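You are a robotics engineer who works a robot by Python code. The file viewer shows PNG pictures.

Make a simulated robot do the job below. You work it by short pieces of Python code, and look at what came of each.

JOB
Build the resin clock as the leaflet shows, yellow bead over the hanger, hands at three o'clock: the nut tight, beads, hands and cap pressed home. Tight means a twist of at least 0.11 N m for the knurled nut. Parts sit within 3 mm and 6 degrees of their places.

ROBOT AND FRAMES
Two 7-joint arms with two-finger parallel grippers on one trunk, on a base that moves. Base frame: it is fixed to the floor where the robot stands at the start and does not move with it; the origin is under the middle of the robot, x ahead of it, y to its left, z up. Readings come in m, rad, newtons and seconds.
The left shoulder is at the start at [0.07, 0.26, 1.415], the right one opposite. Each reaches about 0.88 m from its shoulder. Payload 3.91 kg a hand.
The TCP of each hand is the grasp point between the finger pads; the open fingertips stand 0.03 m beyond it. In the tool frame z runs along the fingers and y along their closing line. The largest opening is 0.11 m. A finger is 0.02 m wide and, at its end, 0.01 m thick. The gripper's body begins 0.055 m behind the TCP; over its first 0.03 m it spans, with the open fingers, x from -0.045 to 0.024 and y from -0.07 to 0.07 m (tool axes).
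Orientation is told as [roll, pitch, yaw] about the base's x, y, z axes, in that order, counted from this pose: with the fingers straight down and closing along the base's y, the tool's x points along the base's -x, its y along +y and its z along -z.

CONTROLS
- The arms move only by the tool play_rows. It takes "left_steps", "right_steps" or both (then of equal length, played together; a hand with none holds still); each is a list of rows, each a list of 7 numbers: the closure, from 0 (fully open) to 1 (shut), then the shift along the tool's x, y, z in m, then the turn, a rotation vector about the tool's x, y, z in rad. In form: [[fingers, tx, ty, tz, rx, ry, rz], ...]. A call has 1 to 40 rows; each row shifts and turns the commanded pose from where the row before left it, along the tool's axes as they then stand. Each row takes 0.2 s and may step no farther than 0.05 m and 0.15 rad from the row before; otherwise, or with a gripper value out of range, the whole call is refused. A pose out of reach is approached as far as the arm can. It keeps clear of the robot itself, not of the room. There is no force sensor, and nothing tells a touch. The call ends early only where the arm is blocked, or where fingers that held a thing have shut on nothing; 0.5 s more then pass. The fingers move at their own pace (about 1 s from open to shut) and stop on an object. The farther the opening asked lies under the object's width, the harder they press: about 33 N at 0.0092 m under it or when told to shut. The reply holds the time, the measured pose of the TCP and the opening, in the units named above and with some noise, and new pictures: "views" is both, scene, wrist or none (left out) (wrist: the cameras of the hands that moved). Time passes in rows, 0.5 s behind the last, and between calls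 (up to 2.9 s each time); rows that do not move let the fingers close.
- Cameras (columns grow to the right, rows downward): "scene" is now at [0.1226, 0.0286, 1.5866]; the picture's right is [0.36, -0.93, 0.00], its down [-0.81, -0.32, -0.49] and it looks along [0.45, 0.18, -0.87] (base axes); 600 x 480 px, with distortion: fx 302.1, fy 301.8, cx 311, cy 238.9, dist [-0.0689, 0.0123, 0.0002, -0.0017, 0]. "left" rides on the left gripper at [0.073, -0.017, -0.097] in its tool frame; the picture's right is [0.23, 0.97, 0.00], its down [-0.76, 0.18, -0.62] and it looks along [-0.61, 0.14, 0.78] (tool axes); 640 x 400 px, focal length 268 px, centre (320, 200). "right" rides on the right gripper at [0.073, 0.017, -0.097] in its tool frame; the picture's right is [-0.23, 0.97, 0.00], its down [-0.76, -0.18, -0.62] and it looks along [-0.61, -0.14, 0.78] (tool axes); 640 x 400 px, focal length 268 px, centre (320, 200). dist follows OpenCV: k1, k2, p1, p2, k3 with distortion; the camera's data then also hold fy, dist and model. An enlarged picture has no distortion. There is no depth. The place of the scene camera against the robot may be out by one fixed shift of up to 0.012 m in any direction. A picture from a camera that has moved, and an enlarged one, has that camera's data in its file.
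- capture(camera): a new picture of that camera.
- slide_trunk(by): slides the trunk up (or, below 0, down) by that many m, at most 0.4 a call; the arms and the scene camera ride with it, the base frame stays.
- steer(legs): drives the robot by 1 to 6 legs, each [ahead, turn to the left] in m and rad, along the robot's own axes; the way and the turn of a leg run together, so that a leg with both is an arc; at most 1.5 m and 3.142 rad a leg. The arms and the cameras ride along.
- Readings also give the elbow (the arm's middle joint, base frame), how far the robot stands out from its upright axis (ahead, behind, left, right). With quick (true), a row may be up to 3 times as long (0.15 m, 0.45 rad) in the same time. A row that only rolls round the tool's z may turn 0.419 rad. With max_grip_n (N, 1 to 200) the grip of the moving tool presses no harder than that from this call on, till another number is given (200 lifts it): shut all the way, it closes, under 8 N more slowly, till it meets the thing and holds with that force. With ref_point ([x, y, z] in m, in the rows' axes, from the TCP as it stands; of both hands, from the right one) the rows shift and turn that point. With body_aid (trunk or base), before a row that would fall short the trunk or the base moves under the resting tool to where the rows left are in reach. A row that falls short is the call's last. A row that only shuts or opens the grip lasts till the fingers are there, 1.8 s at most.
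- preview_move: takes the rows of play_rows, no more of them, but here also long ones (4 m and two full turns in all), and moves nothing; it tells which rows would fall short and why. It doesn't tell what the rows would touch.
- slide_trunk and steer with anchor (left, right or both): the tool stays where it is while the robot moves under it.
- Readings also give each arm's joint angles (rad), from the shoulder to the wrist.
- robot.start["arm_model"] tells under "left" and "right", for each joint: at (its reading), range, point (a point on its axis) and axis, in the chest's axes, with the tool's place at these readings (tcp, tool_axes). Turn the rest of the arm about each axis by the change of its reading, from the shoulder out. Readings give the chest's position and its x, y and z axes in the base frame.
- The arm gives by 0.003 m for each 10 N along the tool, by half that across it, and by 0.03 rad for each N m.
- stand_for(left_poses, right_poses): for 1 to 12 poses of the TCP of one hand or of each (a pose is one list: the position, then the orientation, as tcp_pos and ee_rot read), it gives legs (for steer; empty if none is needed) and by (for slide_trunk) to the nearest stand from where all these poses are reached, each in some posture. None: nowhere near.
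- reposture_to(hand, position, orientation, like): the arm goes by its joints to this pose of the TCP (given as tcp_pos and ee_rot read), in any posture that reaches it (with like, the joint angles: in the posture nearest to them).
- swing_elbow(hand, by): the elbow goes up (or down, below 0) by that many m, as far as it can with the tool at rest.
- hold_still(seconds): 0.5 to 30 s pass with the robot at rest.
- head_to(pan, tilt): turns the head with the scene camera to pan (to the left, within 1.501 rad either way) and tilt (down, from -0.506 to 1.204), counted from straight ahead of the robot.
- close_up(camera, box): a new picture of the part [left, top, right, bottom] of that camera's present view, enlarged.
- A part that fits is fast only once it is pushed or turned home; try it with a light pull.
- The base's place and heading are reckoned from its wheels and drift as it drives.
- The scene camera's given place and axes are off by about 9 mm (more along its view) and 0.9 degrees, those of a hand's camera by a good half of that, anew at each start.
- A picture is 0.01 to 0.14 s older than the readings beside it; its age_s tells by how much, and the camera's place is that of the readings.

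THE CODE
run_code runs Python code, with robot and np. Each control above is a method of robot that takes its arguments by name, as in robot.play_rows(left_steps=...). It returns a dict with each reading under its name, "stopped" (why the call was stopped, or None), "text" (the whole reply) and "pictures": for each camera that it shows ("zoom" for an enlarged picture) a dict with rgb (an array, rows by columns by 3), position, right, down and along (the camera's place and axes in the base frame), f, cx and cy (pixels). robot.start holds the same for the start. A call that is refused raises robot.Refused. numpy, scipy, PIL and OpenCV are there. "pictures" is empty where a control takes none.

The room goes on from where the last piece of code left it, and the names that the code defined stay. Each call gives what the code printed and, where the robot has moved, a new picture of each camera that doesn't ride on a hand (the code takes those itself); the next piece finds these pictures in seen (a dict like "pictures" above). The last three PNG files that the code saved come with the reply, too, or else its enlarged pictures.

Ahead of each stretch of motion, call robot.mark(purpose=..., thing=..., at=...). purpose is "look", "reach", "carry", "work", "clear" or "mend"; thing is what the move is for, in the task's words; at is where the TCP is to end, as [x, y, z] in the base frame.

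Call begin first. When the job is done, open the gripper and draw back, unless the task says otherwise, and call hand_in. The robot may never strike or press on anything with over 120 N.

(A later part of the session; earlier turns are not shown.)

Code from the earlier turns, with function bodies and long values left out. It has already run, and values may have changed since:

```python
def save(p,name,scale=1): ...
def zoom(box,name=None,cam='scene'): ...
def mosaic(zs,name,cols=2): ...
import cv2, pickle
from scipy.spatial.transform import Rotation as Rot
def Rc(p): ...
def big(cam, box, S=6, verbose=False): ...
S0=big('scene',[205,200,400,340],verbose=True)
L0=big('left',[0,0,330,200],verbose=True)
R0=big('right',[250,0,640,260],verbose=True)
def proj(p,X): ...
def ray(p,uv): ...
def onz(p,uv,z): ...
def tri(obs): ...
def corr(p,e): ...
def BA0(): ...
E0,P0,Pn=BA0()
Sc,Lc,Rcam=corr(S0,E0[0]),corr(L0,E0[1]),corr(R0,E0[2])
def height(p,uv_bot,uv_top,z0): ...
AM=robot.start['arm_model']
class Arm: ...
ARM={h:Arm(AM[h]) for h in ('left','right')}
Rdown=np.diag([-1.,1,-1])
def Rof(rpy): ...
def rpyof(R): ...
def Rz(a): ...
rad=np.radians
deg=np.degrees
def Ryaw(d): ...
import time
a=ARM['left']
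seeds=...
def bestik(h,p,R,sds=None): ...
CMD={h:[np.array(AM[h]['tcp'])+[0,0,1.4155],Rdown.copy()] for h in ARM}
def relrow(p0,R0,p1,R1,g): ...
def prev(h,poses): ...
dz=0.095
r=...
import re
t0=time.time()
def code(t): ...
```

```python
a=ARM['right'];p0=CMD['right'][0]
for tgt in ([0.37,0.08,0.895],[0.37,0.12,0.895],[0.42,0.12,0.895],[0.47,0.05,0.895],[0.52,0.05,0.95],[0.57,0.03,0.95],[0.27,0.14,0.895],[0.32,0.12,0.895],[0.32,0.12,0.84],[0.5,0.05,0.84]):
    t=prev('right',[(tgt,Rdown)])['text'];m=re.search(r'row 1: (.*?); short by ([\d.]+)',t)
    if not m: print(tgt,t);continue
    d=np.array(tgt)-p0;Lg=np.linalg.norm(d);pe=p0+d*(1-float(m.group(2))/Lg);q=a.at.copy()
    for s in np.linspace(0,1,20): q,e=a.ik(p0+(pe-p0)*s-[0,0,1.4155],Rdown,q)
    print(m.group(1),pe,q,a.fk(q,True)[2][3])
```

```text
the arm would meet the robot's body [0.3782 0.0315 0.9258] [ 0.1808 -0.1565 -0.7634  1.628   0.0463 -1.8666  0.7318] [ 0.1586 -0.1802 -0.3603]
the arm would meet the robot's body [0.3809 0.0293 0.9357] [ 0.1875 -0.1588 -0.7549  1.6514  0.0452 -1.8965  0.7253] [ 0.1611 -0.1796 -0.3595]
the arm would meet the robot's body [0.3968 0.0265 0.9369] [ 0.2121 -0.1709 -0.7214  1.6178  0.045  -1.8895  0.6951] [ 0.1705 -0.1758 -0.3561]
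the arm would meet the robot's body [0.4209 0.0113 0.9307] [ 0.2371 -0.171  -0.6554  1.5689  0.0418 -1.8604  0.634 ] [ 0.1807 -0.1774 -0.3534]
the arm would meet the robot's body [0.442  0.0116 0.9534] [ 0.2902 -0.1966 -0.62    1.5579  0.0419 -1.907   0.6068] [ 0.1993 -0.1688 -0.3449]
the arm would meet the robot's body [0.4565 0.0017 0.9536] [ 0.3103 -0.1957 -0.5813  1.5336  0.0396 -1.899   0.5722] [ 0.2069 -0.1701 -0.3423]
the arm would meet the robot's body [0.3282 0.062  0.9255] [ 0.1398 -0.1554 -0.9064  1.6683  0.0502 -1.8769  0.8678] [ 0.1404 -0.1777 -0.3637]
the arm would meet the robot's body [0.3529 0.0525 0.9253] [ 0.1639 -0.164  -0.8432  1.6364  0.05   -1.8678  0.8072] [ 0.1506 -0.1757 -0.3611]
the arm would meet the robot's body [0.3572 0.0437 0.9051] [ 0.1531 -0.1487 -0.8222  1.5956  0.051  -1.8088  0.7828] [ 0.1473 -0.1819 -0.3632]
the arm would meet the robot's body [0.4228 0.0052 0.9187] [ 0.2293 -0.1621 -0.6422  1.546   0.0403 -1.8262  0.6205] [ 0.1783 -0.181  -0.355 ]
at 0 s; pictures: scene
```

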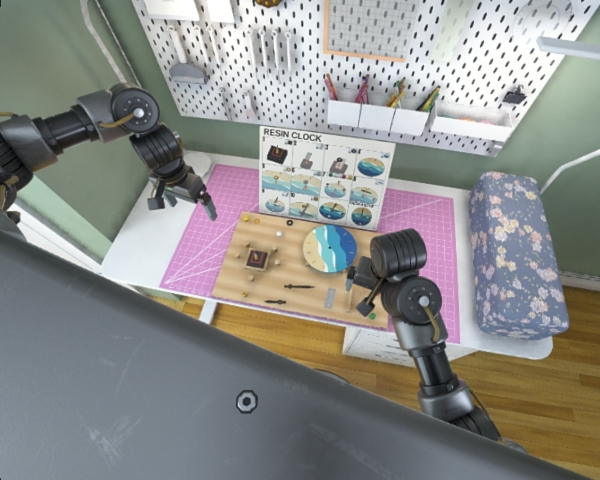

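```python
def marg(q):
    m=ARM['left'].margin(q)[:6].copy(); m[1]=min(m[1],1.5*(q[1]-max(-0.22,-0.11-0.2*q[0]))); m[3]=min(m[3],(q[3]-0.35)*0.5)
    return m.min()
def selfmotion(h,p,R,q0,step=0.08,n=45):
    a=ARM[h];q,e=a.ik(p,R,q0)
    if e>1e-3: return []
    out=[q]
    for sg in (1,-1):
        qq=q.copy();last=None;br=[]
        for k in range(n):
            p1,R1,P,A=a.fk(qq,True);J=np.r_[np.cross(A,p1-P).T,0.3*A.T];v=np.linalg.svd(J)[2][-1]
            v=v*sg*np.sign(v[4]+1e-9) if last is None else v*np.sign(v@last)
            last=v;qn=qq+step*v
            if (a.margin(qn)[:6]<0).any(): break
            qq,e=a.ik(p,R,qn,it=4)
            if e>1e-3: break
            br.append(qq)
        out=out+br if sg==1 else br[::-1]+out
    return out
r7=ARM['left'].rng[6].copy();ARM['left'].rng[6]=[-20,20]
DX=np.arange(0.1,0.61,0.05);DY=np.arange(-0.42,0.3,0.04);DZ=[0.62,0.57,0.52]
MM=np.full((3,len(DX),len(DY)),-0.3);QQ=np.zeros(MM.shape+(7,));t0=time.time()
for k,dz in enumerate(DZ):
    for i,dx in enumerate(DX):
        for j,dy in enumerate(DY):
            if np.hypot(np.hypot(dx,dy),dz-0.19)>0.69: continue
            ang=np.arctan2(dy,dx)
            qs=selfmotion('left',np.array([0.07+dx,0.26+dy,-dz]),Rdown,[0.4,0.0,ang,1.3,-0.1,-1.6,-ang],step=0.15,n=25)
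            if qs:
                ms=[marg(q) for q in qs];MM[k,i,j]=max(ms);QQ[k,i,j]=qs[int(np.argmax(ms))]
    print(dz,time.time()-t0);print(np.round(DY,2));print(np.round(np.c_[DX,MM[k]],2))
ARM['left'].rng[6]=r7
```

```text
0.62 4.055019378662109
[-0.42 -0.38 -0.34 -0.3  -0.26 -0.22 -0.18 -0.14 -0.1  -0.06 -0.02  0.02  0.06  0.1   0.14  0.18  0.22  0.26]
[[ 0.1  -0.19 -0.03  0.11  0.25  0.37  0.48  0.56  0.6   0.64  0.61  0.6   0.6   0.61  0.64  0.67  0.58  0.53  0.52]
 [ 0.15 -0.21 -0.06  0.07  0.21  0.29  0.37  0.44  0.49  0.53  0.57  0.61  0.63  0.62  0.59  0.55  0.52  0.5   0.51]
 [ 0.2  -0.24 -0.08  0.08  0.23  0.32  0.41  0.45  0.44  0.44  0.46  0.47  0.48  0.49  0.48  0.47  0.47  0.49  0.51]
 [ 0.25 -0.28 -0.1   0.06  0.22  0.32  0.41  0.47  0.44  0.42  0.42  0.42  0.42  0.43  0.43  0.45  0.46  0.48  0.49]
 [ 0.3  -0.3  -0.15  0.02  0.18  0.32  0.41  0.51  0.47  0.45  0.43  0.42  0.42  0.43  0.44  0.45  0.47  0.47  0.45]
 [ 0.35 -0.3  -0.25 -0.06  0.1   0.26  0.36  0.43  0.46  0.48  0.48  0.47  0.46  0.47  0.47  0.46  0.45  0.44  0.4 ]
 [ 0.4  -0.3  -0.3  -0.2  -0.01  0.15  0.25  0.33  0.36  0.39  0.41  0.42  0.43  0.43  0.42  0.41  0.39  0.35  0.29]
 [ 0.45 -0.3  -0.3  -0.3  -0.3  -0.01  0.14  0.22  0.27  0.31  0.33  0.34  0.35  0.35  0.34  0.31  0.27  0.21  0.13]
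 [ 0.5  -0.3  -0.3  -0.3  -0.3  -0.3  -0.3   0.05  0.13  0.18  0.2   0.22  0.22  0.2   0.18  0.13  0.06 -0.3  -0.3 ]
 [ 0.55 -0.3  -0.3  -0.3  -0.3  -0.3  -0.3  -0.3  -0.3  -0.3  -0.3  -0.3  -0.3  -0.3  -0.3  -0.3  -0.3  -0.3  -0.3 ]
 [ 0.6  -0.3  -0.3  -0.3  -0.3  -0.3  -0.3  -0.3  -0.3  -0.3  -0.3  -0.3  -0.3  -0.3  -0.3  -0.3  -0.3  -0.3  -0.3 ]]
0.57 7.433398485183716
[-0.42 -0.38 -0.34 -0.3  -0.26 -0.22 -0.18 -0.14 -0.1  -0.06 -0.02  0.02  0.06  0.1   0.14  0.18  0.22  0.26]
[[ 0.1  -0.17 -0.02  0.13  0.27  0.34  0.36  0.39  0.42  0.45  0.43  0.41  0.17  0.04  0.03  0.02  0.05  0.11  0.17]
 [ 0.15 -0.2  -0.06  0.07  0.21  0.33  0.35  0.36  0.39  0.41  0.43  0.42  0.34  0.24  0.17  0.14  0.16  0.21  0.23]
 [ 0.2  -0.24 -0.1   0.01  0.13  0.25  0.33  0.34  0.36  0.37  0.37  0.37  0.35  0.32  0.26  0.23  0.24  0.27  0.29]
 [ 0.25 -0.25 -0.1   0.05  0.05  0.15  0.25  0.32  0.33  0.34  0.33  0.33  0.32  0.31  0.29  0.29  0.29  0.31  0.33]
 [ 0.3  -0.28 -0.13  0.03  0.17  0.06  0.14  0.22  0.3   0.31  0.32  0.31  0.31  0.31  0.3   0.31  0.32  0.35  0.38]
 [ 0.35 -0.3  -0.17 -0.03  0.14  0.27  0.11  0.12  0.17  0.23  0.28  0.31  0.31  0.32  0.33  0.34  0.37  0.4   0.44]
 [ 0.4  -0.3  -0.27 -0.1   0.05  0.22  0.35  0.31  0.25  0.21  0.23  0.26  0.27  0.32  0.39  0.42  0.44  0.44  0.41]
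 [ 0.45 -0.3  -0.3  -0.24 -0.06  0.09  0.21  0.28  0.32  0.35  0.36  0.39  0.4   0.41  0.42  0.42  0.39  0.34  0.29]
 [ 0.5  -0.3  -0.3  -0.3  -0.3  -0.07  0.09  0.18  0.24  0.28  0.31  0.33  0.34  0.34  0.32  0.29  0.25  0.19  0.09]
 [ 0.55 -0.3  -0.3  -0.3  -0.3  -0.3  -0.3  -0.3   0.06  0.12  0.15  0.17  0.17  0.15  0.12  0.06 -0.3  -0.3  -0.3 ]
 [ 0.6  -0.3  -0.3  -0.3  -0.3  -0.3  -0.3  -0.3  -0.3  -0.3  -0.3  -0.3  -0.3  -0.3  -0.3  -0.3  -0.3  -0.3  -0.3 ]]
0.52 10.563745021820068
[-0.42 -0.38 -0.34 -0.3  -0.26 -0.22 -0.18 -0.14 -0.1  -0.06 -0.02  0.02  0.06  0.1   0.14  0.18  0.22  0.26]
[[ 0.1  -0.16 -0.    0.16  0.18  0.18  0.2   0.22  0.26  0.28  0.24  0.22  0.22  0.24  0.28  0.22  0.17  0.13  0.14]
 [ 0.15 -0.2  -0.04  0.12  0.18  0.18  0.18  0.2   0.22  0.25  0.27  0.28  0.28  0.26  0.23  0.19  0.17  0.15  0.15]
 [ 0.2  -0.24 -0.09  0.07  0.18  0.18  0.18  0.18  0.19  0.21  0.22  0.22  0.22  0.21  0.19  0.18  0.16  0.16  0.17]
 [ 0.25 -0.29 -0.15 -0.01  0.14  0.18  0.18  0.18  0.18  0.18  0.19  0.19  0.19  0.18  0.17  0.17  0.17  0.18  0.19]
 [ 0.3  -0.33 -0.21 -0.09  0.05  0.17  0.19  0.18  0.18  0.18  0.18  0.18  0.18  0.18  0.18  0.18  0.18  0.19  0.21]
 [ 0.35 -0.3  -0.19 -0.15 -0.05  0.07  0.19  0.2   0.19  0.19  0.18  0.18  0.18  0.19  0.19  0.2   0.21  0.22  0.25]
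 [ 0.4  -0.3  -0.24 -0.09  0.1  -0.03  0.07  0.18  0.22  0.22  0.21  0.21  0.21  0.22  0.22  0.23  0.25  0.27  0.31]
 [ 0.45 -0.3  -0.3  -0.17 -0.02  0.16  0.2   0.11  0.14  0.22  0.26  0.26  0.26  0.27  0.28  0.29  0.33  0.37  0.38]
 [ 0.5  -0.3  -0.3  -0.3  -0.13  0.02  0.14  0.21  0.25  0.3   0.32  0.35  0.37  0.37  0.37  0.38  0.36  0.31  0.25]
 [ 0.55 -0.3  -0.3  -0.3  -0.3  -0.3   0.01  0.12  0.18  0.23  0.27  0.3   0.3   0.29  0.27  0.23  0.18  0.11 -0.3 ]
 [ 0.6  -0.3  -0.3  -0.3  -0.3  -0.3  -0.3  -0.3  -0.3  -0.3   0.01  0.04  0.04  0.01 -0.3  -0.3  -0.3  -0.3  -0.3 ]]
at 0 s; pictures: none, as the robot has not moved
```

```python
print('leaflet pt',tri([(Lc,(410,1122)),(Rcam,(1003,1437)),(Sc,(941,145))]))
z=zoom([250,120,400,235]);Z=corr(z,E0[0])
bl,br=onz(Z,(40,384),0.70),onz(Z,(504,455),0.70)
uax=np.array([np.cos(rad(10.7)),np.sin(rad(10.7)),0]);vax=np.array([-uax[1],uax[0],0])
for b,uv in ((bl,(40,35)),(br,(581,103))):
    d=ray(Z,uv);t=((b-Z['position'])@vax)/(d@vax);T=Z['position']+t*d;print(b,b@uax,b@vax,'top',T,T@uax)
z=zoom([0,130,230,314],'a.png');Zl=corr(z,E0[0])
z=zoom([320,0,640,200],'b.png',cam='left');Zll=corr(z,E0[1])
z=zoom([320,150,640,350],'c.png',cam='left');Zll2=corr(z,E0[1])
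```

```text
leaflet pt (array([0.7078, 0.0908, 0.7158]), [np.float64(0.00038251612274196585), np.float64(0.0004482107608182865), np.float64(0.000651913752926541)])
[0.6294 0.4413 0.7   ] 0.7003866837597069 0.316817049029836 top [0.7786 0.4695 0.9631] 0.8522732846227399
[0.7103 0.0277 0.7   ] 0.7031253873915577 -0.10467245368063123 top [0.8778 0.0593 0.9453] 0.873511259756863
at 0 s; pictures: a.png, b.png, c.png
```

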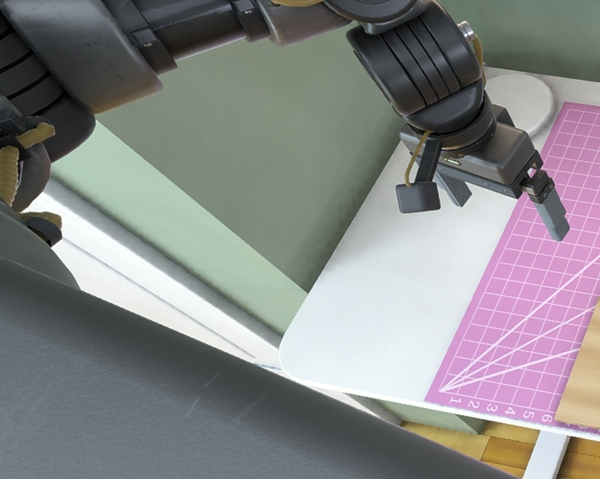

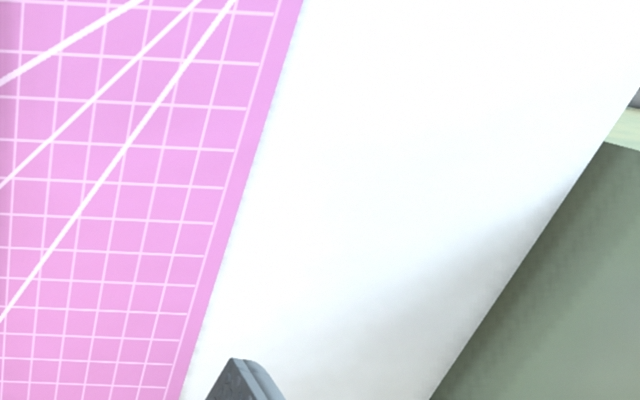

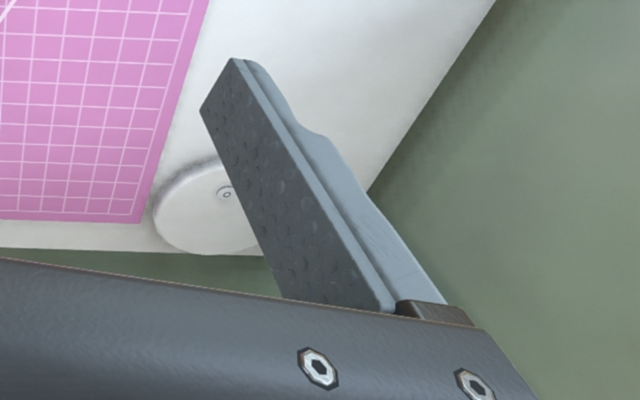

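```python
print('table left',onz(Zl,[(283,360),(310,290),(395,150)],0.695))
print('wall floor',onz(Zl,[(405,421),(485,436)],0.0))
print('lamp',onz(Zl,(517,108),0.71),'foot',onz(Zl,[(555,437),(538,475)],0.03))
for tgt,yaw in (([0.42,0.22,0.95],0),([0.42,0.22,0.95],-30),([0.36,0.25,0.95],0),([0.36,0.25,0.95],45),([0.36,0.25,0.95],-60)):
    print(tgt,yaw,prev('left',[(tgt,Ryaw(yaw))])['text'])
a=ARM['left'];q=a.at.copy();p0=CMD['left'][0]
for s in np.linspace(0,1,20): q,e=a.ik(p0+(np.array([0.42,0.22,0.95])-p0)*s-[0,0,1.4155],Rdown,q)
print(q,e)
for dx,dy in ((0.25,-0.26),(0.25,-0.3),(0.35,-0.3),(0.4,-0.26),(0.4,-0.14),(0.15,-0.26),(0.2,0.1),(0.4,0.14)):
    print(dx,dy,QQ[0,int(round((dx-0.1)/0.05)),int(round((dy+0.42)/0.04))])
```

```text
table left [[0.2338 0.8357 0.695 ]
 [0.3356 0.8755 0.695 ]
 [0.595  0.9228 0.695 ]]
wall floor [[0.2963 1.0835 0.    ]
 [0.3342 0.8908 0.    ]]
lamp [0.7343 0.775  0.71  ] foot [[0.3862 0.7272 0.03  ]
 [0.2988 0.7174 0.03  ]]
[0.42, 0.22, 0.95] 0 every row is in reach
[0.42, 0.22, 0.95] -30 every row is in reach
[0.36, 0.25, 0.95] 0 every row is in reach
[0.36, 0.25, 0.95] 45 left hand would fall short: row 1 (row 1: joint 5, 7 at its end (1 is at the shoulder); short by 0.096 m and 0.314 rad; another posture of the arm reaches the last pose; with body_aid the robot looks for a place from which the rows are in reach)
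[0.36, 0.25, 0.95] -60 every row is in reach
[ 1.0213  0.5833 -1.4803  1.8276 -1.4661 -0.4946  2.7674] 1.1852933205849067e-09
0.25 -0.26 [ 0.7458  0.0056 -1.7107  1.2787 -1.143  -0.7409  2.7368]
0.25 -0.3 [ 0.559  -0.0715 -1.3561  1.1318 -1.1877 -0.9946  2.4448]
0.35 -0.3 [ 0.5922 -0.1527 -1.0402  0.8071 -0.9728 -1.041   1.8903]
0.4 -0.26 [ 0.6607 -0.1203 -0.9744  0.6924 -0.9382 -0.972   1.7392]
0.4 -0.14 [ 1.0364  0.1314 -2.0116  1.072  -0.8822 -0.2411  2.5469]
0.15 -0.26 [ 0.7028 -0.0239 -1.9091  1.487  -1.1703 -0.8384  3.0587]
0.2 0.1 [ 0.0648  0.8415 -0.785   1.716  -0.9861 -0.8144  1.7909]
0.4 0.14 [ 0.2264  0.1362  0.3283  1.1785 -0.3777 -1.427   0.0234]
at 0 s; pictures: scene
```

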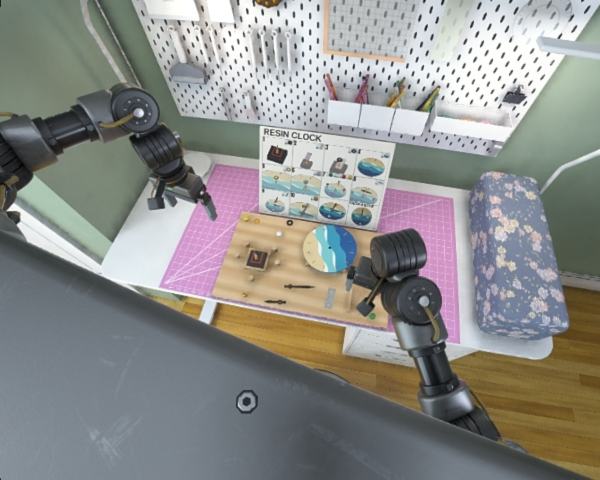

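```python
from scipy.interpolate import PchipInterpolator
GR={'left':0.0,'right':0.0}
RPY={'left':np.zeros(3),'right':np.zeros(3)}   # commanded [tilt about tool-like x, tilt about y, yaw] in deg, yaw unwrapped
LOG=[];LAST=dict(robot.start)
def gw(w): return float(np.clip(1-w/0.11,0,1))
def curve(h,wps):
    # wps: list of (pos, yaw or [roll,pitch,yaw] deg, width or None)
    K=[np.r_[CMD[h][0],RPY[h],GR[h]]]
    for p,o,w in wps:
        o=K[-1][3:6] if o is None else (np.array([0,0,o],float) if np.isscalar(o) else np.array(o,float))
        K.append(np.r_[p,o,K[-1][6] if w is None else gw(w)])
    K=np.array(K);d=np.diff(K,axis=0)
    s=np.r_[0,np.cumsum(np.maximum(np.sqrt(np.linalg.norm(d[:,:3],axis=1)**2+(rad(np.linalg.norm(d[:,3:6],axis=1))*0.15)**2),1e-4)**0.7)]
    return PchipInterpolator(s/s[-1],K)
def ease(n,ramp=0.25):
    t=(np.arange(n)+0.5)/n;v=np.minimum(1,np.minimum(t,1-t)/ramp);return np.cumsum(v)/v.sum()
def rows_of(h,K):
    p,R=CMD[h];rows=[]
    for k in K:
        R1=Rof(rad(k[3:6]));rows.append(relrow(p,R,k[:3],R1,np.clip(k[6],0,1)));p,R=k[:3],R1
    return rows
def plan(paths,step=0.04,astep=0.14,nmin=2,zstep=0.3):
    cs={h:(w if callable(w) else curve(h,w)) for h,w in paths.items()}
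    for n in range(nmin,200):
        Ks={h:np.array([c(s) for s in ease(n)]) for h,c in cs.items()};ok=True
        for h in Ks:
            r=np.array(rows_of(h,Ks[h]));pure=np.abs(r[:,4:6]).max()<1e-9 and np.abs(r[:,1:4]).max()<1e-9
            if np.linalg.norm(r[:,1:4],axis=1).max()>step or np.linalg.norm(r[:,4:],axis=1).max()>(zstep if pure else astep): ok=False
        if ok: return Ks
def show(r,hs=('left','right')):
    for h in hs:
        dR=Rot.from_matrix(Rof(r[h+'_ee_rot'])@CMD[h][1].T).as_rotvec()
        print(h,'cmd',CMD[h][0],'err mm',np.round(1000*(np.array(r[h+'_tcp_pos'])-CMD[h][0]),1),'mrad',np.round(1000*dR,1),'w',r[h+'_width'],'q',np.round(r[h+'_joint angles'],2),'H',r['chest position'][2])
    if r['stopped']: print('STOPPED',r['stopped'],r['text'])
def run(Ks,check=True,quiet=False,**kw):
    global LAST
    n=len(next(iter(Ks.values())))
    for i in range(0,n,40):
        rows={h+'_steps':rows_of(h,K[i:i+40]) for h,K in Ks.items()}
        if check:
            t=robot.preview_move(**rows)['text']
            if not t.startswith('every'): print('PREVIEW',t); raise RuntimeError('preview')
        r=robot.play_rows(views='none',**rows,**kw)
        for h,K in Ks.items():
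            k=K[i:i+40][-1];CMD[h]=[k[:3].copy(),Rof(rad(k[3:6]))];RPY[h]=k[3:6].copy();GR[h]=float(np.clip(k[6],0,1))
        LAST=r;LOG.append((dict((h,[CMD[h][0].copy(),CMD[h][1].copy()]) for h in CMD),{k:v for k,v in r.items() if k!='pictures'}))
        if r['stopped']: show(r,Ks); raise RuntimeError('stopped')
    if not quiet: show(r,Ks)
    return r
def go(step=0.04,astep=0.14,nmin=2,kw={},**paths): return run(plan(paths,step,astep,nmin),**kw)
def pv(step=0.04,**paths):
    Ks=plan(paths,step);n=len(next(iter(Ks.values())));idx=np.unique(np.r_[np.linspace(0,n-1,min(n,40)).astype(int)])
    return robot.preview_move(**{h+'_steps':rows_of(h,K[idx]) for h,K in Ks.items()})['text']
V={}
def view(name,cam,box):
    v=big(cam,box);v['name']=name;v['read']={k:x for k,x in LAST.items() if k not in('pictures','arm_model')}
    if cam!='scene': v['cmd']=[CMD[cam][0].copy(),CMD[cam][1].copy()]
    V[name]=v;return v
for n,v in (('S0',S0),('L0',L0),('R0',R0)):
    v['name']=n;v['read']={k:x for k,x in LAST.items() if k not in('pictures','arm_model')};V[n]=v
    if v['cam']!='scene': v['cmd']=[CMD[v['cam']][0].copy(),Rdown.copy()]
print(pv(left=[([0.42,0.31,0.90],3,0.07),([0.42,0.097,0.81],8,0.045),([0.42,0.097,0.737],8,None),([0.42,0.11,0.80],0,None),([0.475,0.362,0.82],-169,None),([0.475,0.362,0.755],-169,None)],right=[([0.39,-0.17,0.956],90,None),([0.39,-0.171,0.956],90,None)]))
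robot.mark(purpose='reach',thing='hanger',at=[0.421,0.097,0.738])
r=go(left=[([0.42,0.30,0.89],4,0.07)],right=[([0.39,-0.11,0.956],55,None)])
print(r['text'])
for i in range(3):
    c=robot.capture(camera='left')['pictures']['left'];print(c['position'],c['along'],c['age_s'])
v=view('L1','left',[0,0,640,240]);save(v,'a.png',0.5);print(v['position'])
```

```text
right hand would fall short: row 9, 10, 11, 12, 13, 14, 15, 16, 17, 18, 19, 20, 21, 22, 23, 24, 25, 26, 27, 28, 29, 30, 31, 32, 33, 34, 35, 36, 37, 38, 39, 40 (row 9: the arm would meet the robot's body; short by 0.007 m and 0.087 rad; another posture of the arm reaches the last pose; with body_aid the robot looks for a place from which the rows are in reach)
PREVIEW right hand would fall short: row 4, 5, 6, 7, 8, 9 (row 4: the arm would meet the robot's body; short by 0.012 m and 0.122 rad; another posture of the arm reaches the last pose; with body_aid the robot looks for a place from which the rows are in reach)
Traceback (most recent call last):
  File "code17", line 64, in <module>
    r=go(left=[([0.42,0.30,0.89],4,0.07)],right=[([0.39,-0.11,0.956],55,None)])
  File "code17", line 50, in go
    def go(step=0.04,astep=0.14,nmin=2,kw={},**paths): return run(plan(paths,step,astep,nmin),**kw)
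                                                              ~~~^^^^^^^^^^^^^^^^^^^^^^^^^^^^^^^^^^
  File "code17", line 42, in run
    if not t.startswith('every'): print('PREVIEW',t); raise RuntimeError('preview')
                                                      ^^^^^^^^^^^^^^^^^^^^^^^^^^^^^
RuntimeError: preview
at 0 s; pictures: scene
```

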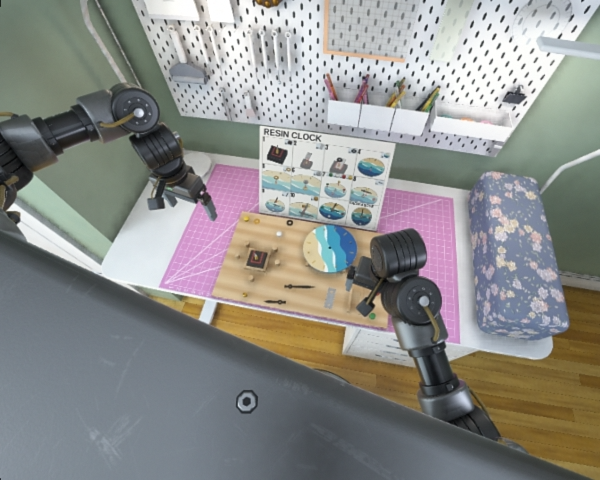

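```python
LP=[([0.42,0.31,0.90],3,0.07),([0.42,0.097,0.81],8,0.045),([0.42,0.097,0.737],8,None),([0.42,0.11,0.80],0,None),([0.475,0.362,0.82],-169,None),([0.475,0.362,0.755],-169,None)]
def short(t): return re.sub(r'row (\d+)(, \d+)+',r'row \1..',t)[:200]
for z in (0.956,0.92,0.89,0.86):
    for yaw in (0,90):
        print(z,yaw,short(pv(right=[([0.39,-0.10,z],0,None),([0.39,-0.17,z],yaw,None)])))
print(short(pv(left=LP,right=[([0.39,-0.17,0.95],0,None),([0.39,-0.171,0.95],0,None)])))
def undist(uv):
    K=np.array([[302.1,0,311],[0,301.8,238.9],[0,0,1]]);n=cv2.undistortPoints(np.array(uv,float).reshape(-1,1,2),K,np.array([-0.0689,0.0123,0.0002,-0.0017,0])).reshape(-1,2)
    return n*Sc['f']+[Sc['cx'],Sc['cy']]
print('cover',onz(Sc,undist([(468,215),(473,320)]),0.70))
```

```text
0.956 0 right hand would fall short: row 4.. (row 4: joint 6 at its end (1 is at the shoulder); short by 0.01 m and 0.0 rad; another posture of the arm reaches the last pose; with body_aid the robot looks for
0.956 90 right hand would fall short: row 14.. (row 14: joint 6 at its end (1 is at the shoulder); short by 0.006 m and 0.035 rad; another posture of the arm reaches the last pose; with body_aid the robot look
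0.92 0 right hand would fall short: row 6 (row 6: the arm would meet the robot's body; short by 0.008 m and 0.0 rad; another posture of the arm reaches the last pose; with body_aid the robot looks for a plac
0.92 90 right hand would fall short: row 17.. (row 17: the arm would meet the robot's body; short by 0.006 m and 0.07 rad; another posture of the arm reaches the last pose; with body_aid the robot looks for a
0.89 0 every row is in reach
0.89 90 right hand would fall short: row 21.. (row 21: the arm would meet the robot's body; short by 0.004 m and 0.105 rad; another posture of the arm reaches the last pose; with body_aid the robot looks for 
0.86 0 every row is in reach
0.86 90 every row is in reach
right hand would fall short: row 26.. (row 26: the arm would meet the robot's body; short by 0.005 m and 0.0 rad; another posture of the arm reaches the last pose; with body_aid the robot looks for a 
cover [[ 0.8992 -0.2641  0.7   ]
 [ 0.5155 -0.3294  0.7   ]]
at 0 s; pictures: scene
```

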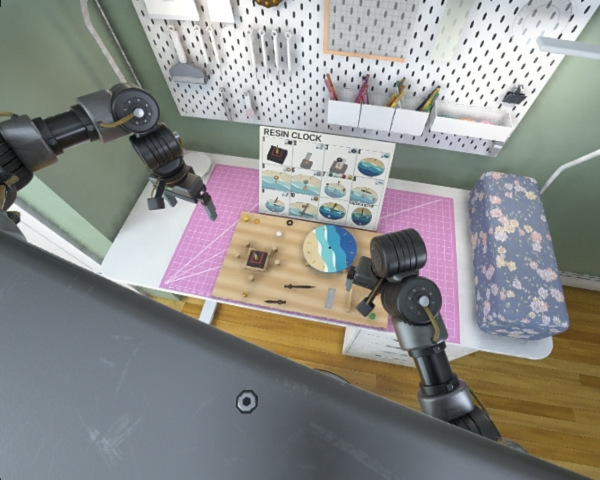

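```python
a=ARM['right']
tgt=np.array([0.39,-0.15,0.91])
qs=selfmotion('right',tgt-[0,0,1.4155],Ryaw(90),a.at,step=0.15)
for q in qs[::2]: print(q,a.fk(q,True)[2][3])
qR=min([q for q in qs if q[4]<0],key=lambda q:abs(q[5]+0.75))
print(qR)
for s in np.linspace(0,1,7):
    p,R=a.fk(a.at+(qR-a.at)*s);print(p+[0,0,1.4155],deg(rpyof(R)))
print(short(pv(left=LP,right=[([0.39,-0.15,0.86],0,None),([0.39,-0.151,0.86],0,None)])))
```

```text
[ 0.0659 -0.388   0.3281  1.788  -1.214  -1.9869 -0.7146] [ 0.1226 -0.1265 -0.3513]
[ 0.026  -0.3086  0.187   1.8149 -0.9875 -1.9428 -0.8043] [ 0.1098 -0.151  -0.3613]
[ 0.0002 -0.2307  0.0557  1.8364 -0.7539 -1.9113 -0.9035] [ 0.101  -0.1756 -0.3687]
[-0.0119 -0.1548 -0.0699  1.852  -0.5159 -1.8902 -1.0079] [ 0.0964 -0.1999 -0.3738]
[-0.0106 -0.0816 -0.1927  1.8616 -0.2755 -1.8779 -1.115 ] [ 0.0964 -0.2236 -0.3769]
[ 0.0041 -0.0118 -0.3149  1.8654 -0.0343 -1.8732 -1.223 ] [ 0.101  -0.2463 -0.3781]
[ 0.0319  0.0534 -0.4382  1.8633  0.2066 -1.8758 -1.331 ] [ 0.1101 -0.2674 -0.3774]
[ 0.0726  0.1131 -0.5638  1.8553  0.4461 -1.8857 -1.4379] [ 0.1235 -0.2866 -0.3749]
[ 0.1257  0.1664 -0.6933  1.8416  0.6828 -1.9039 -1.5424] [ 0.1408 -0.3035 -0.3704]
[ 0.1911  0.2129 -0.8281  1.8221  0.9154 -1.9317 -1.6425] [ 0.1617 -0.318  -0.3638]
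[ 0.2682  0.2522 -0.9707  1.7971  1.142  -1.9712 -1.7348] [ 0.1856 -0.33   -0.3548]
[ 0.0041 -0.0118 -0.3149  1.8654 -0.0343 -1.8732 -1.223 ]
[ 0.3863 -0.0159  0.9559] [ 0.0172 -0.0057 -0.0057]
[ 0.3893 -0.0357  0.9477] [ 0.4731  0.1096 14.9735]
[ 0.3914 -0.0566  0.9397] [ 0.7674 -0.0377 29.9479]
[ 0.3925 -0.0785  0.9317] [ 0.8127 -0.2817 44.9271]
[ 0.3927 -0.1015  0.9241] [ 0.6197 -0.4427 59.9227]
[ 0.3919 -0.1253  0.9168] [ 0.2918 -0.3737 74.9448]
[ 0.39 -0.15  0.91] [-0.  0. 90.]
every row is in reach
at 0 s; pictures: scene
```

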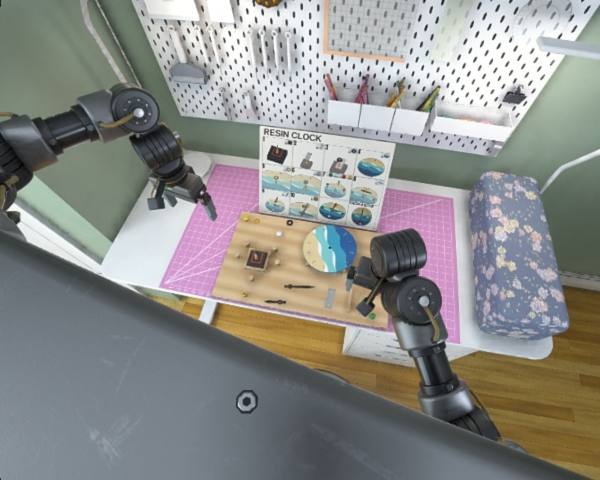

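```python
tgt=np.array([0.39,-0.16,0.90])
qs=selfmotion('right',tgt-[0,0,1.4155],Ryaw(90),[0.8,0.4,-1.5,1.6,-1.2,-0.7,1.0],step=0.15)
for q in qs[::2]: print(q,a.fk(q,True)[2][3])
qR=min(qs,key=lambda q:abs(q[5]+0.7))
print(qR)
for s in np.linspace(0,1,7):
    p,R=a.fk(a.at+(qR-a.at)*s);print(p+[0,0,1.4155],deg(rpyof(R)))
```

```text
[ 0.8811  0.4287 -1.4639  1.7279 -1.4611 -0.6431  1.2282] [ 0.3473 -0.3896 -0.2245]
[ 1.0059  0.4253 -1.673   1.7513 -1.3159 -0.5639  1.2792] [ 0.37   -0.3884 -0.1939]
[ 1.1294  0.3979 -1.8803  1.7723 -1.1682 -0.4919  1.3376] [ 0.3915 -0.3798 -0.1624]
[ 1.2465  0.3465 -2.0834  1.7911 -1.0152 -0.4274  1.403 ] [ 0.411  -0.3635 -0.1307]
[ 1.3523  0.2721 -2.28    1.8078 -0.8547 -0.3708  1.4747] [ 0.4274 -0.3394 -0.1   ]
[ 1.443   0.1768 -2.4687  1.8219 -0.6862 -0.3231  1.5521] [ 0.4395 -0.308  -0.0719]
[ 0.8811  0.4287 -1.4639  1.7279 -1.4611 -0.6431  1.2282]
[ 0.3863 -0.0159  0.9559] [ 0.0172 -0.0057 -0.0057]
[0.4407 0.0025 0.971 ] [ -4.665  -18.1089  16.2426]
[0.4655 0.0257 0.9794] [-11.5238 -28.7971  36.751 ]
[0.4625 0.0343 0.9692] [-17.436  -30.555   58.1296]
[0.4421 0.0099 0.9417] [-17.5399 -24.7403  74.856 ]
[ 0.4158 -0.0565  0.9116] [-10.9538 -14.0197  85.0493]
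[ 0.39 -0.16  0.9 ] [-0. -0. 90.]
at 0 s; pictures: none, as the robot has not moved
```

```python
robot.mark(purpose='reach',thing='hanger',at=[0.421,0.097,0.738])
r=go(left=[([0.42,0.30,0.89],4,0.07)],right=[([0.39,-0.09,0.86],15,None)])
print(r['text'])
for i in range(3):
    c=robot.capture(camera='left')['pictures']['left'];print(c['position'],c['along'],c['age_s'])
t0=time.time()
v=view('L1','left',[0,0,640,240]);save(v,'a.png',0.5);print(v['position'],time.time()-t0)
```

```text
left cmd [0.42 0.3  0.89] err mm [-1.9  1.1 -0.7] mrad [-2.4  5.8  0.2] w 0.069 q [ 0.87  0.74 -1.44  1.66 -1.24 -0.52  2.44] H 1.4155
right cmd [ 0.39 -0.09  0.86] err mm [ 1.6 -0.7 -2.4] mrad [ 4.1  0.1 -5.8] w 0.1099 q [ 0.04 -0.03 -0.46  1.64 -0.06 -1.7   0.26] H 1.4155
time_s: 2.1
left_tcp_pos: [0.4181, 0.3011, 0.8893]
left_ee_rot: [-0.002, 0.006, 0.07]
left_width: 0.069
left_joint angles: [0.873, 0.738, -1.435, 1.66, -1.243, -0.522, 2.436]
left_elbow: [0.3, 0.4936, 1.226]
right_tcp_pos: [0.3916, -0.0907, 0.8576]
right_ee_rot: [0.004, -0.001, 0.256]
right_width: 0.1099
right_joint angles: [0.045, -0.033, -0.459, 1.641, -0.063, -1.696, 0.265]
right_elbow: [0.1158, -0.2314, 1.0396]
left joints allow a turn about the tool's z of: [5.76, -0.524]
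right joints allow a turn about the tool's z of: [3.665, -2.269]
trunk travel left (down, up): [-0.925, 0.015]
robot x, y, heading: [-0.0045, -0.0015, 0.004]
stands out: [0.514, 0.284, 0.566, 0.323]
chest position: [-0.0006, 0.0001, 1.4155]
chest axes: [[1.0, 0.0, -0.0001], [0.0, 1.0, -0.0002], [0.0001, 0.0002, 1.0]]
head pan, tilt: [0.372, 1.063]
[0.3481 0.2772 0.9859] [ 0.5916  0.182  -0.7854] 0.034
[0.3481 0.2772 0.9859] [ 0.5916  0.182  -0.7854] 0.034
[0.3481 0.2772 0.9859] [ 0.5916  0.182  -0.7854] 0.034
[0.3481 0.2772 0.9859] 29.585167169570923
at 2 s; pictures: scene, a.png
```

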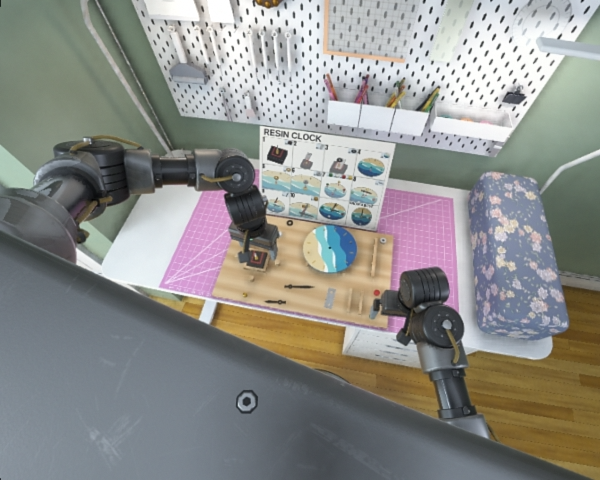

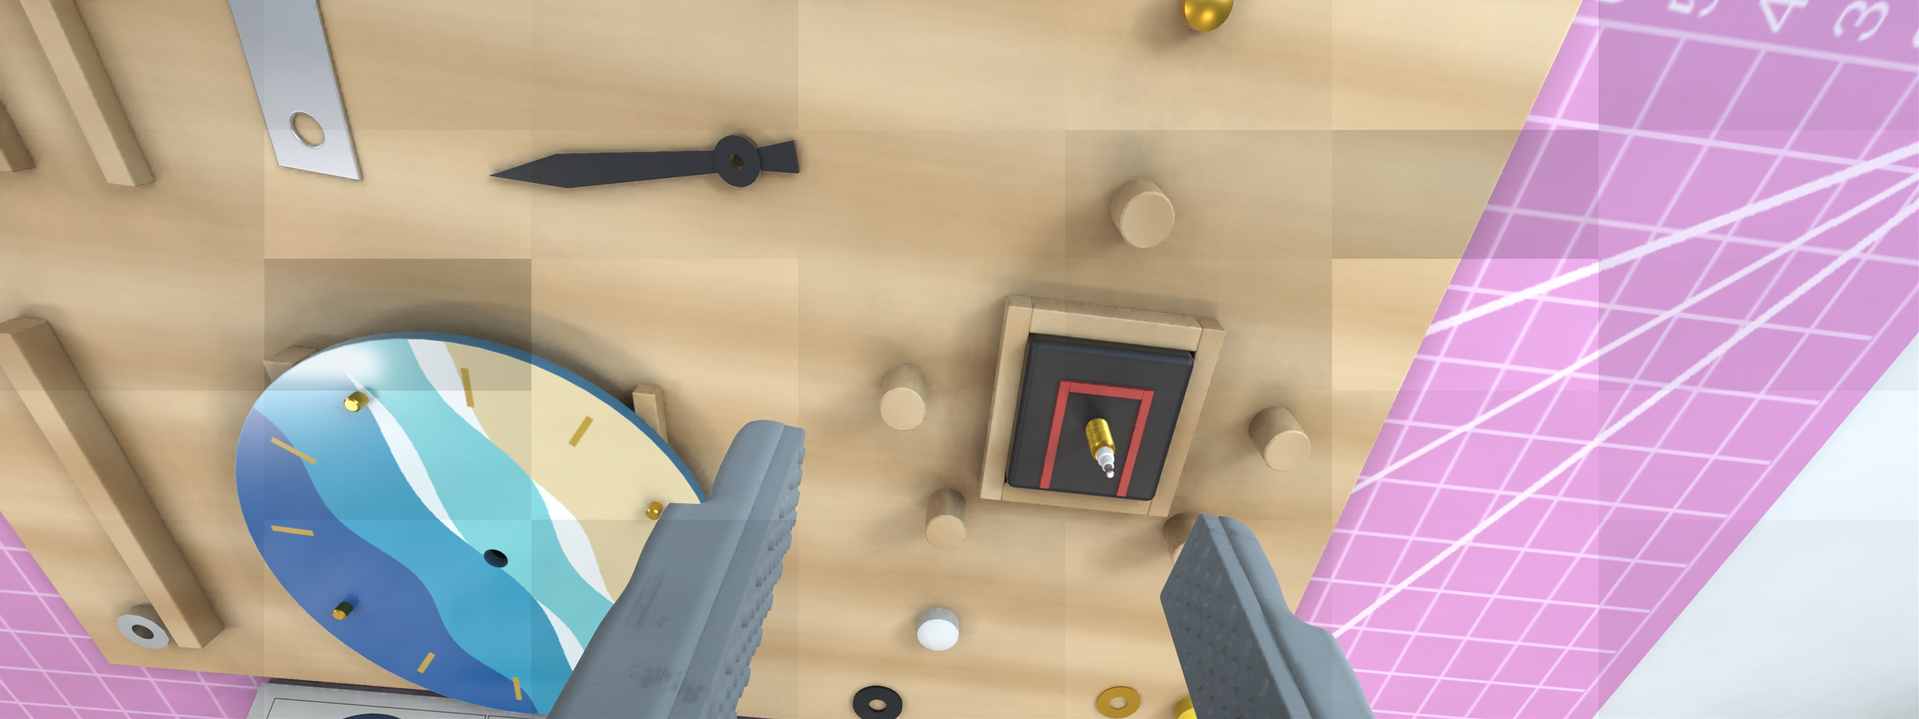

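```python
def view(name,cam,box,S=6):
    v=big(cam,box,S);v['name']=name;v['read']={k:x for k,x in LAST.items() if k not in('pictures','arm_model')}
    if cam!='scene': v['cmd']=[CMD[cam][0].copy(),CMD[cam][1].copy()]
    V[name]=v;return v
def crop(v,uv,half,scale=3,grid=None):
    hx,hy=(half,half) if np.isscalar(half) else half
    x0,y0=int(uv[0]-hx),int(uv[1]-hy)
    A=np.array([[scale,0,-scale*x0],[0,scale,-scale*y0]],float)
    q=dict(v);q['rgb']=cv2.warpAffine(v['rgb'],A,(int(2*hx*scale),int(2*hy*scale)),flags=cv2.INTER_CUBIC);q['f']=v['f']*scale;q['cx']=(v['cx']-x0)*scale;q['cy']=(v['cy']-y0)*scale;q['org']=(x0,y0,scale)
    return q
v=view('S1','scene',[215,205,400,330])
v=view('R1','right',[200,0,640,240],S=4)
mosaic([crop(V['L1'],(2200,870),(160,140),3),crop(V['S1'],proj(V['S1'],P0['tip']-[0,0,0.025]),(60,56),7.5)],'a.png')
save(V['R1'],'b.png',0.7)
for h in ARM:
    for rd in (robot.start,LAST):
        p,R=ARM[h].fk(np.array(rd[h+'_joint angles']));print(h,p+[0,0,1.4155],rpyof(R),rd[h+'_tcp_pos'],rd[h+'_ee_rot'])
for n in ('L0','L1','R0','R1'):
    v=V[n];h=v['cam'];p,R=ARM[h].fk(np.array(v['read'][h+'_joint angles']));p=p+[0,0,1.4155]
    R2=Rof(v['read'][h+'_ee_rot'])
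    print(n,R.T@(v['position']-p),R2.T@(v['position']-v['read'][h+'_tcp_pos']),(R2.T@Rc(v)).T.ravel())
```

```text
left [0.4207 0.4724 0.9974] [-0.0005 -0.0006 -0.0009] [0.4217, 0.4743, 0.9961] [0.0, 0.0, 0.001]
left [0.4197 0.2999 0.888 ] [-0.0006  0.0049  0.0676] [0.4181, 0.3011, 0.8893] [-0.002, 0.006, 0.07]
right [ 0.3861 -0.0158  0.9558] [ 0.0007  0.0013 -0.0021] [0.3864, -0.0162, 0.9562] [0.001, 0.0, 0.001]
right [ 0.391  -0.0915  0.8574] [0.002  0.0001 0.2576] [0.3916, -0.0907, 0.8576] [0.004, -0.001, 0.256]
L0 [ 0.0726 -0.0186 -0.0962] [ 0.0737 -0.0202 -0.0974] [ 0.2276  0.9738  0.0002 -0.7629  0.1784 -0.6215 -0.6051  0.1413  0.7834]
L1 [ 0.0734 -0.0179 -0.0975] [ 0.0721 -0.0191 -0.0961] [ 0.2273  0.9738  0.     -0.761   0.1778 -0.6239 -0.6076  0.1417  0.7815]
R0 [ 0.0738  0.0175 -0.0987] [ 0.0739  0.0182 -0.0984] [-0.227   0.9739 -0.     -0.7625 -0.1776 -0.6221 -0.606  -0.1412  0.7829]
R1 [ 0.0732  0.0177 -0.0997] [ 0.0739  0.0172 -0.0996] [-0.2267  0.9739  0.0017 -0.7631 -0.1765 -0.6216 -0.6051 -0.1423  0.7833]
at 2 s; pictures: a.png, b.png
```

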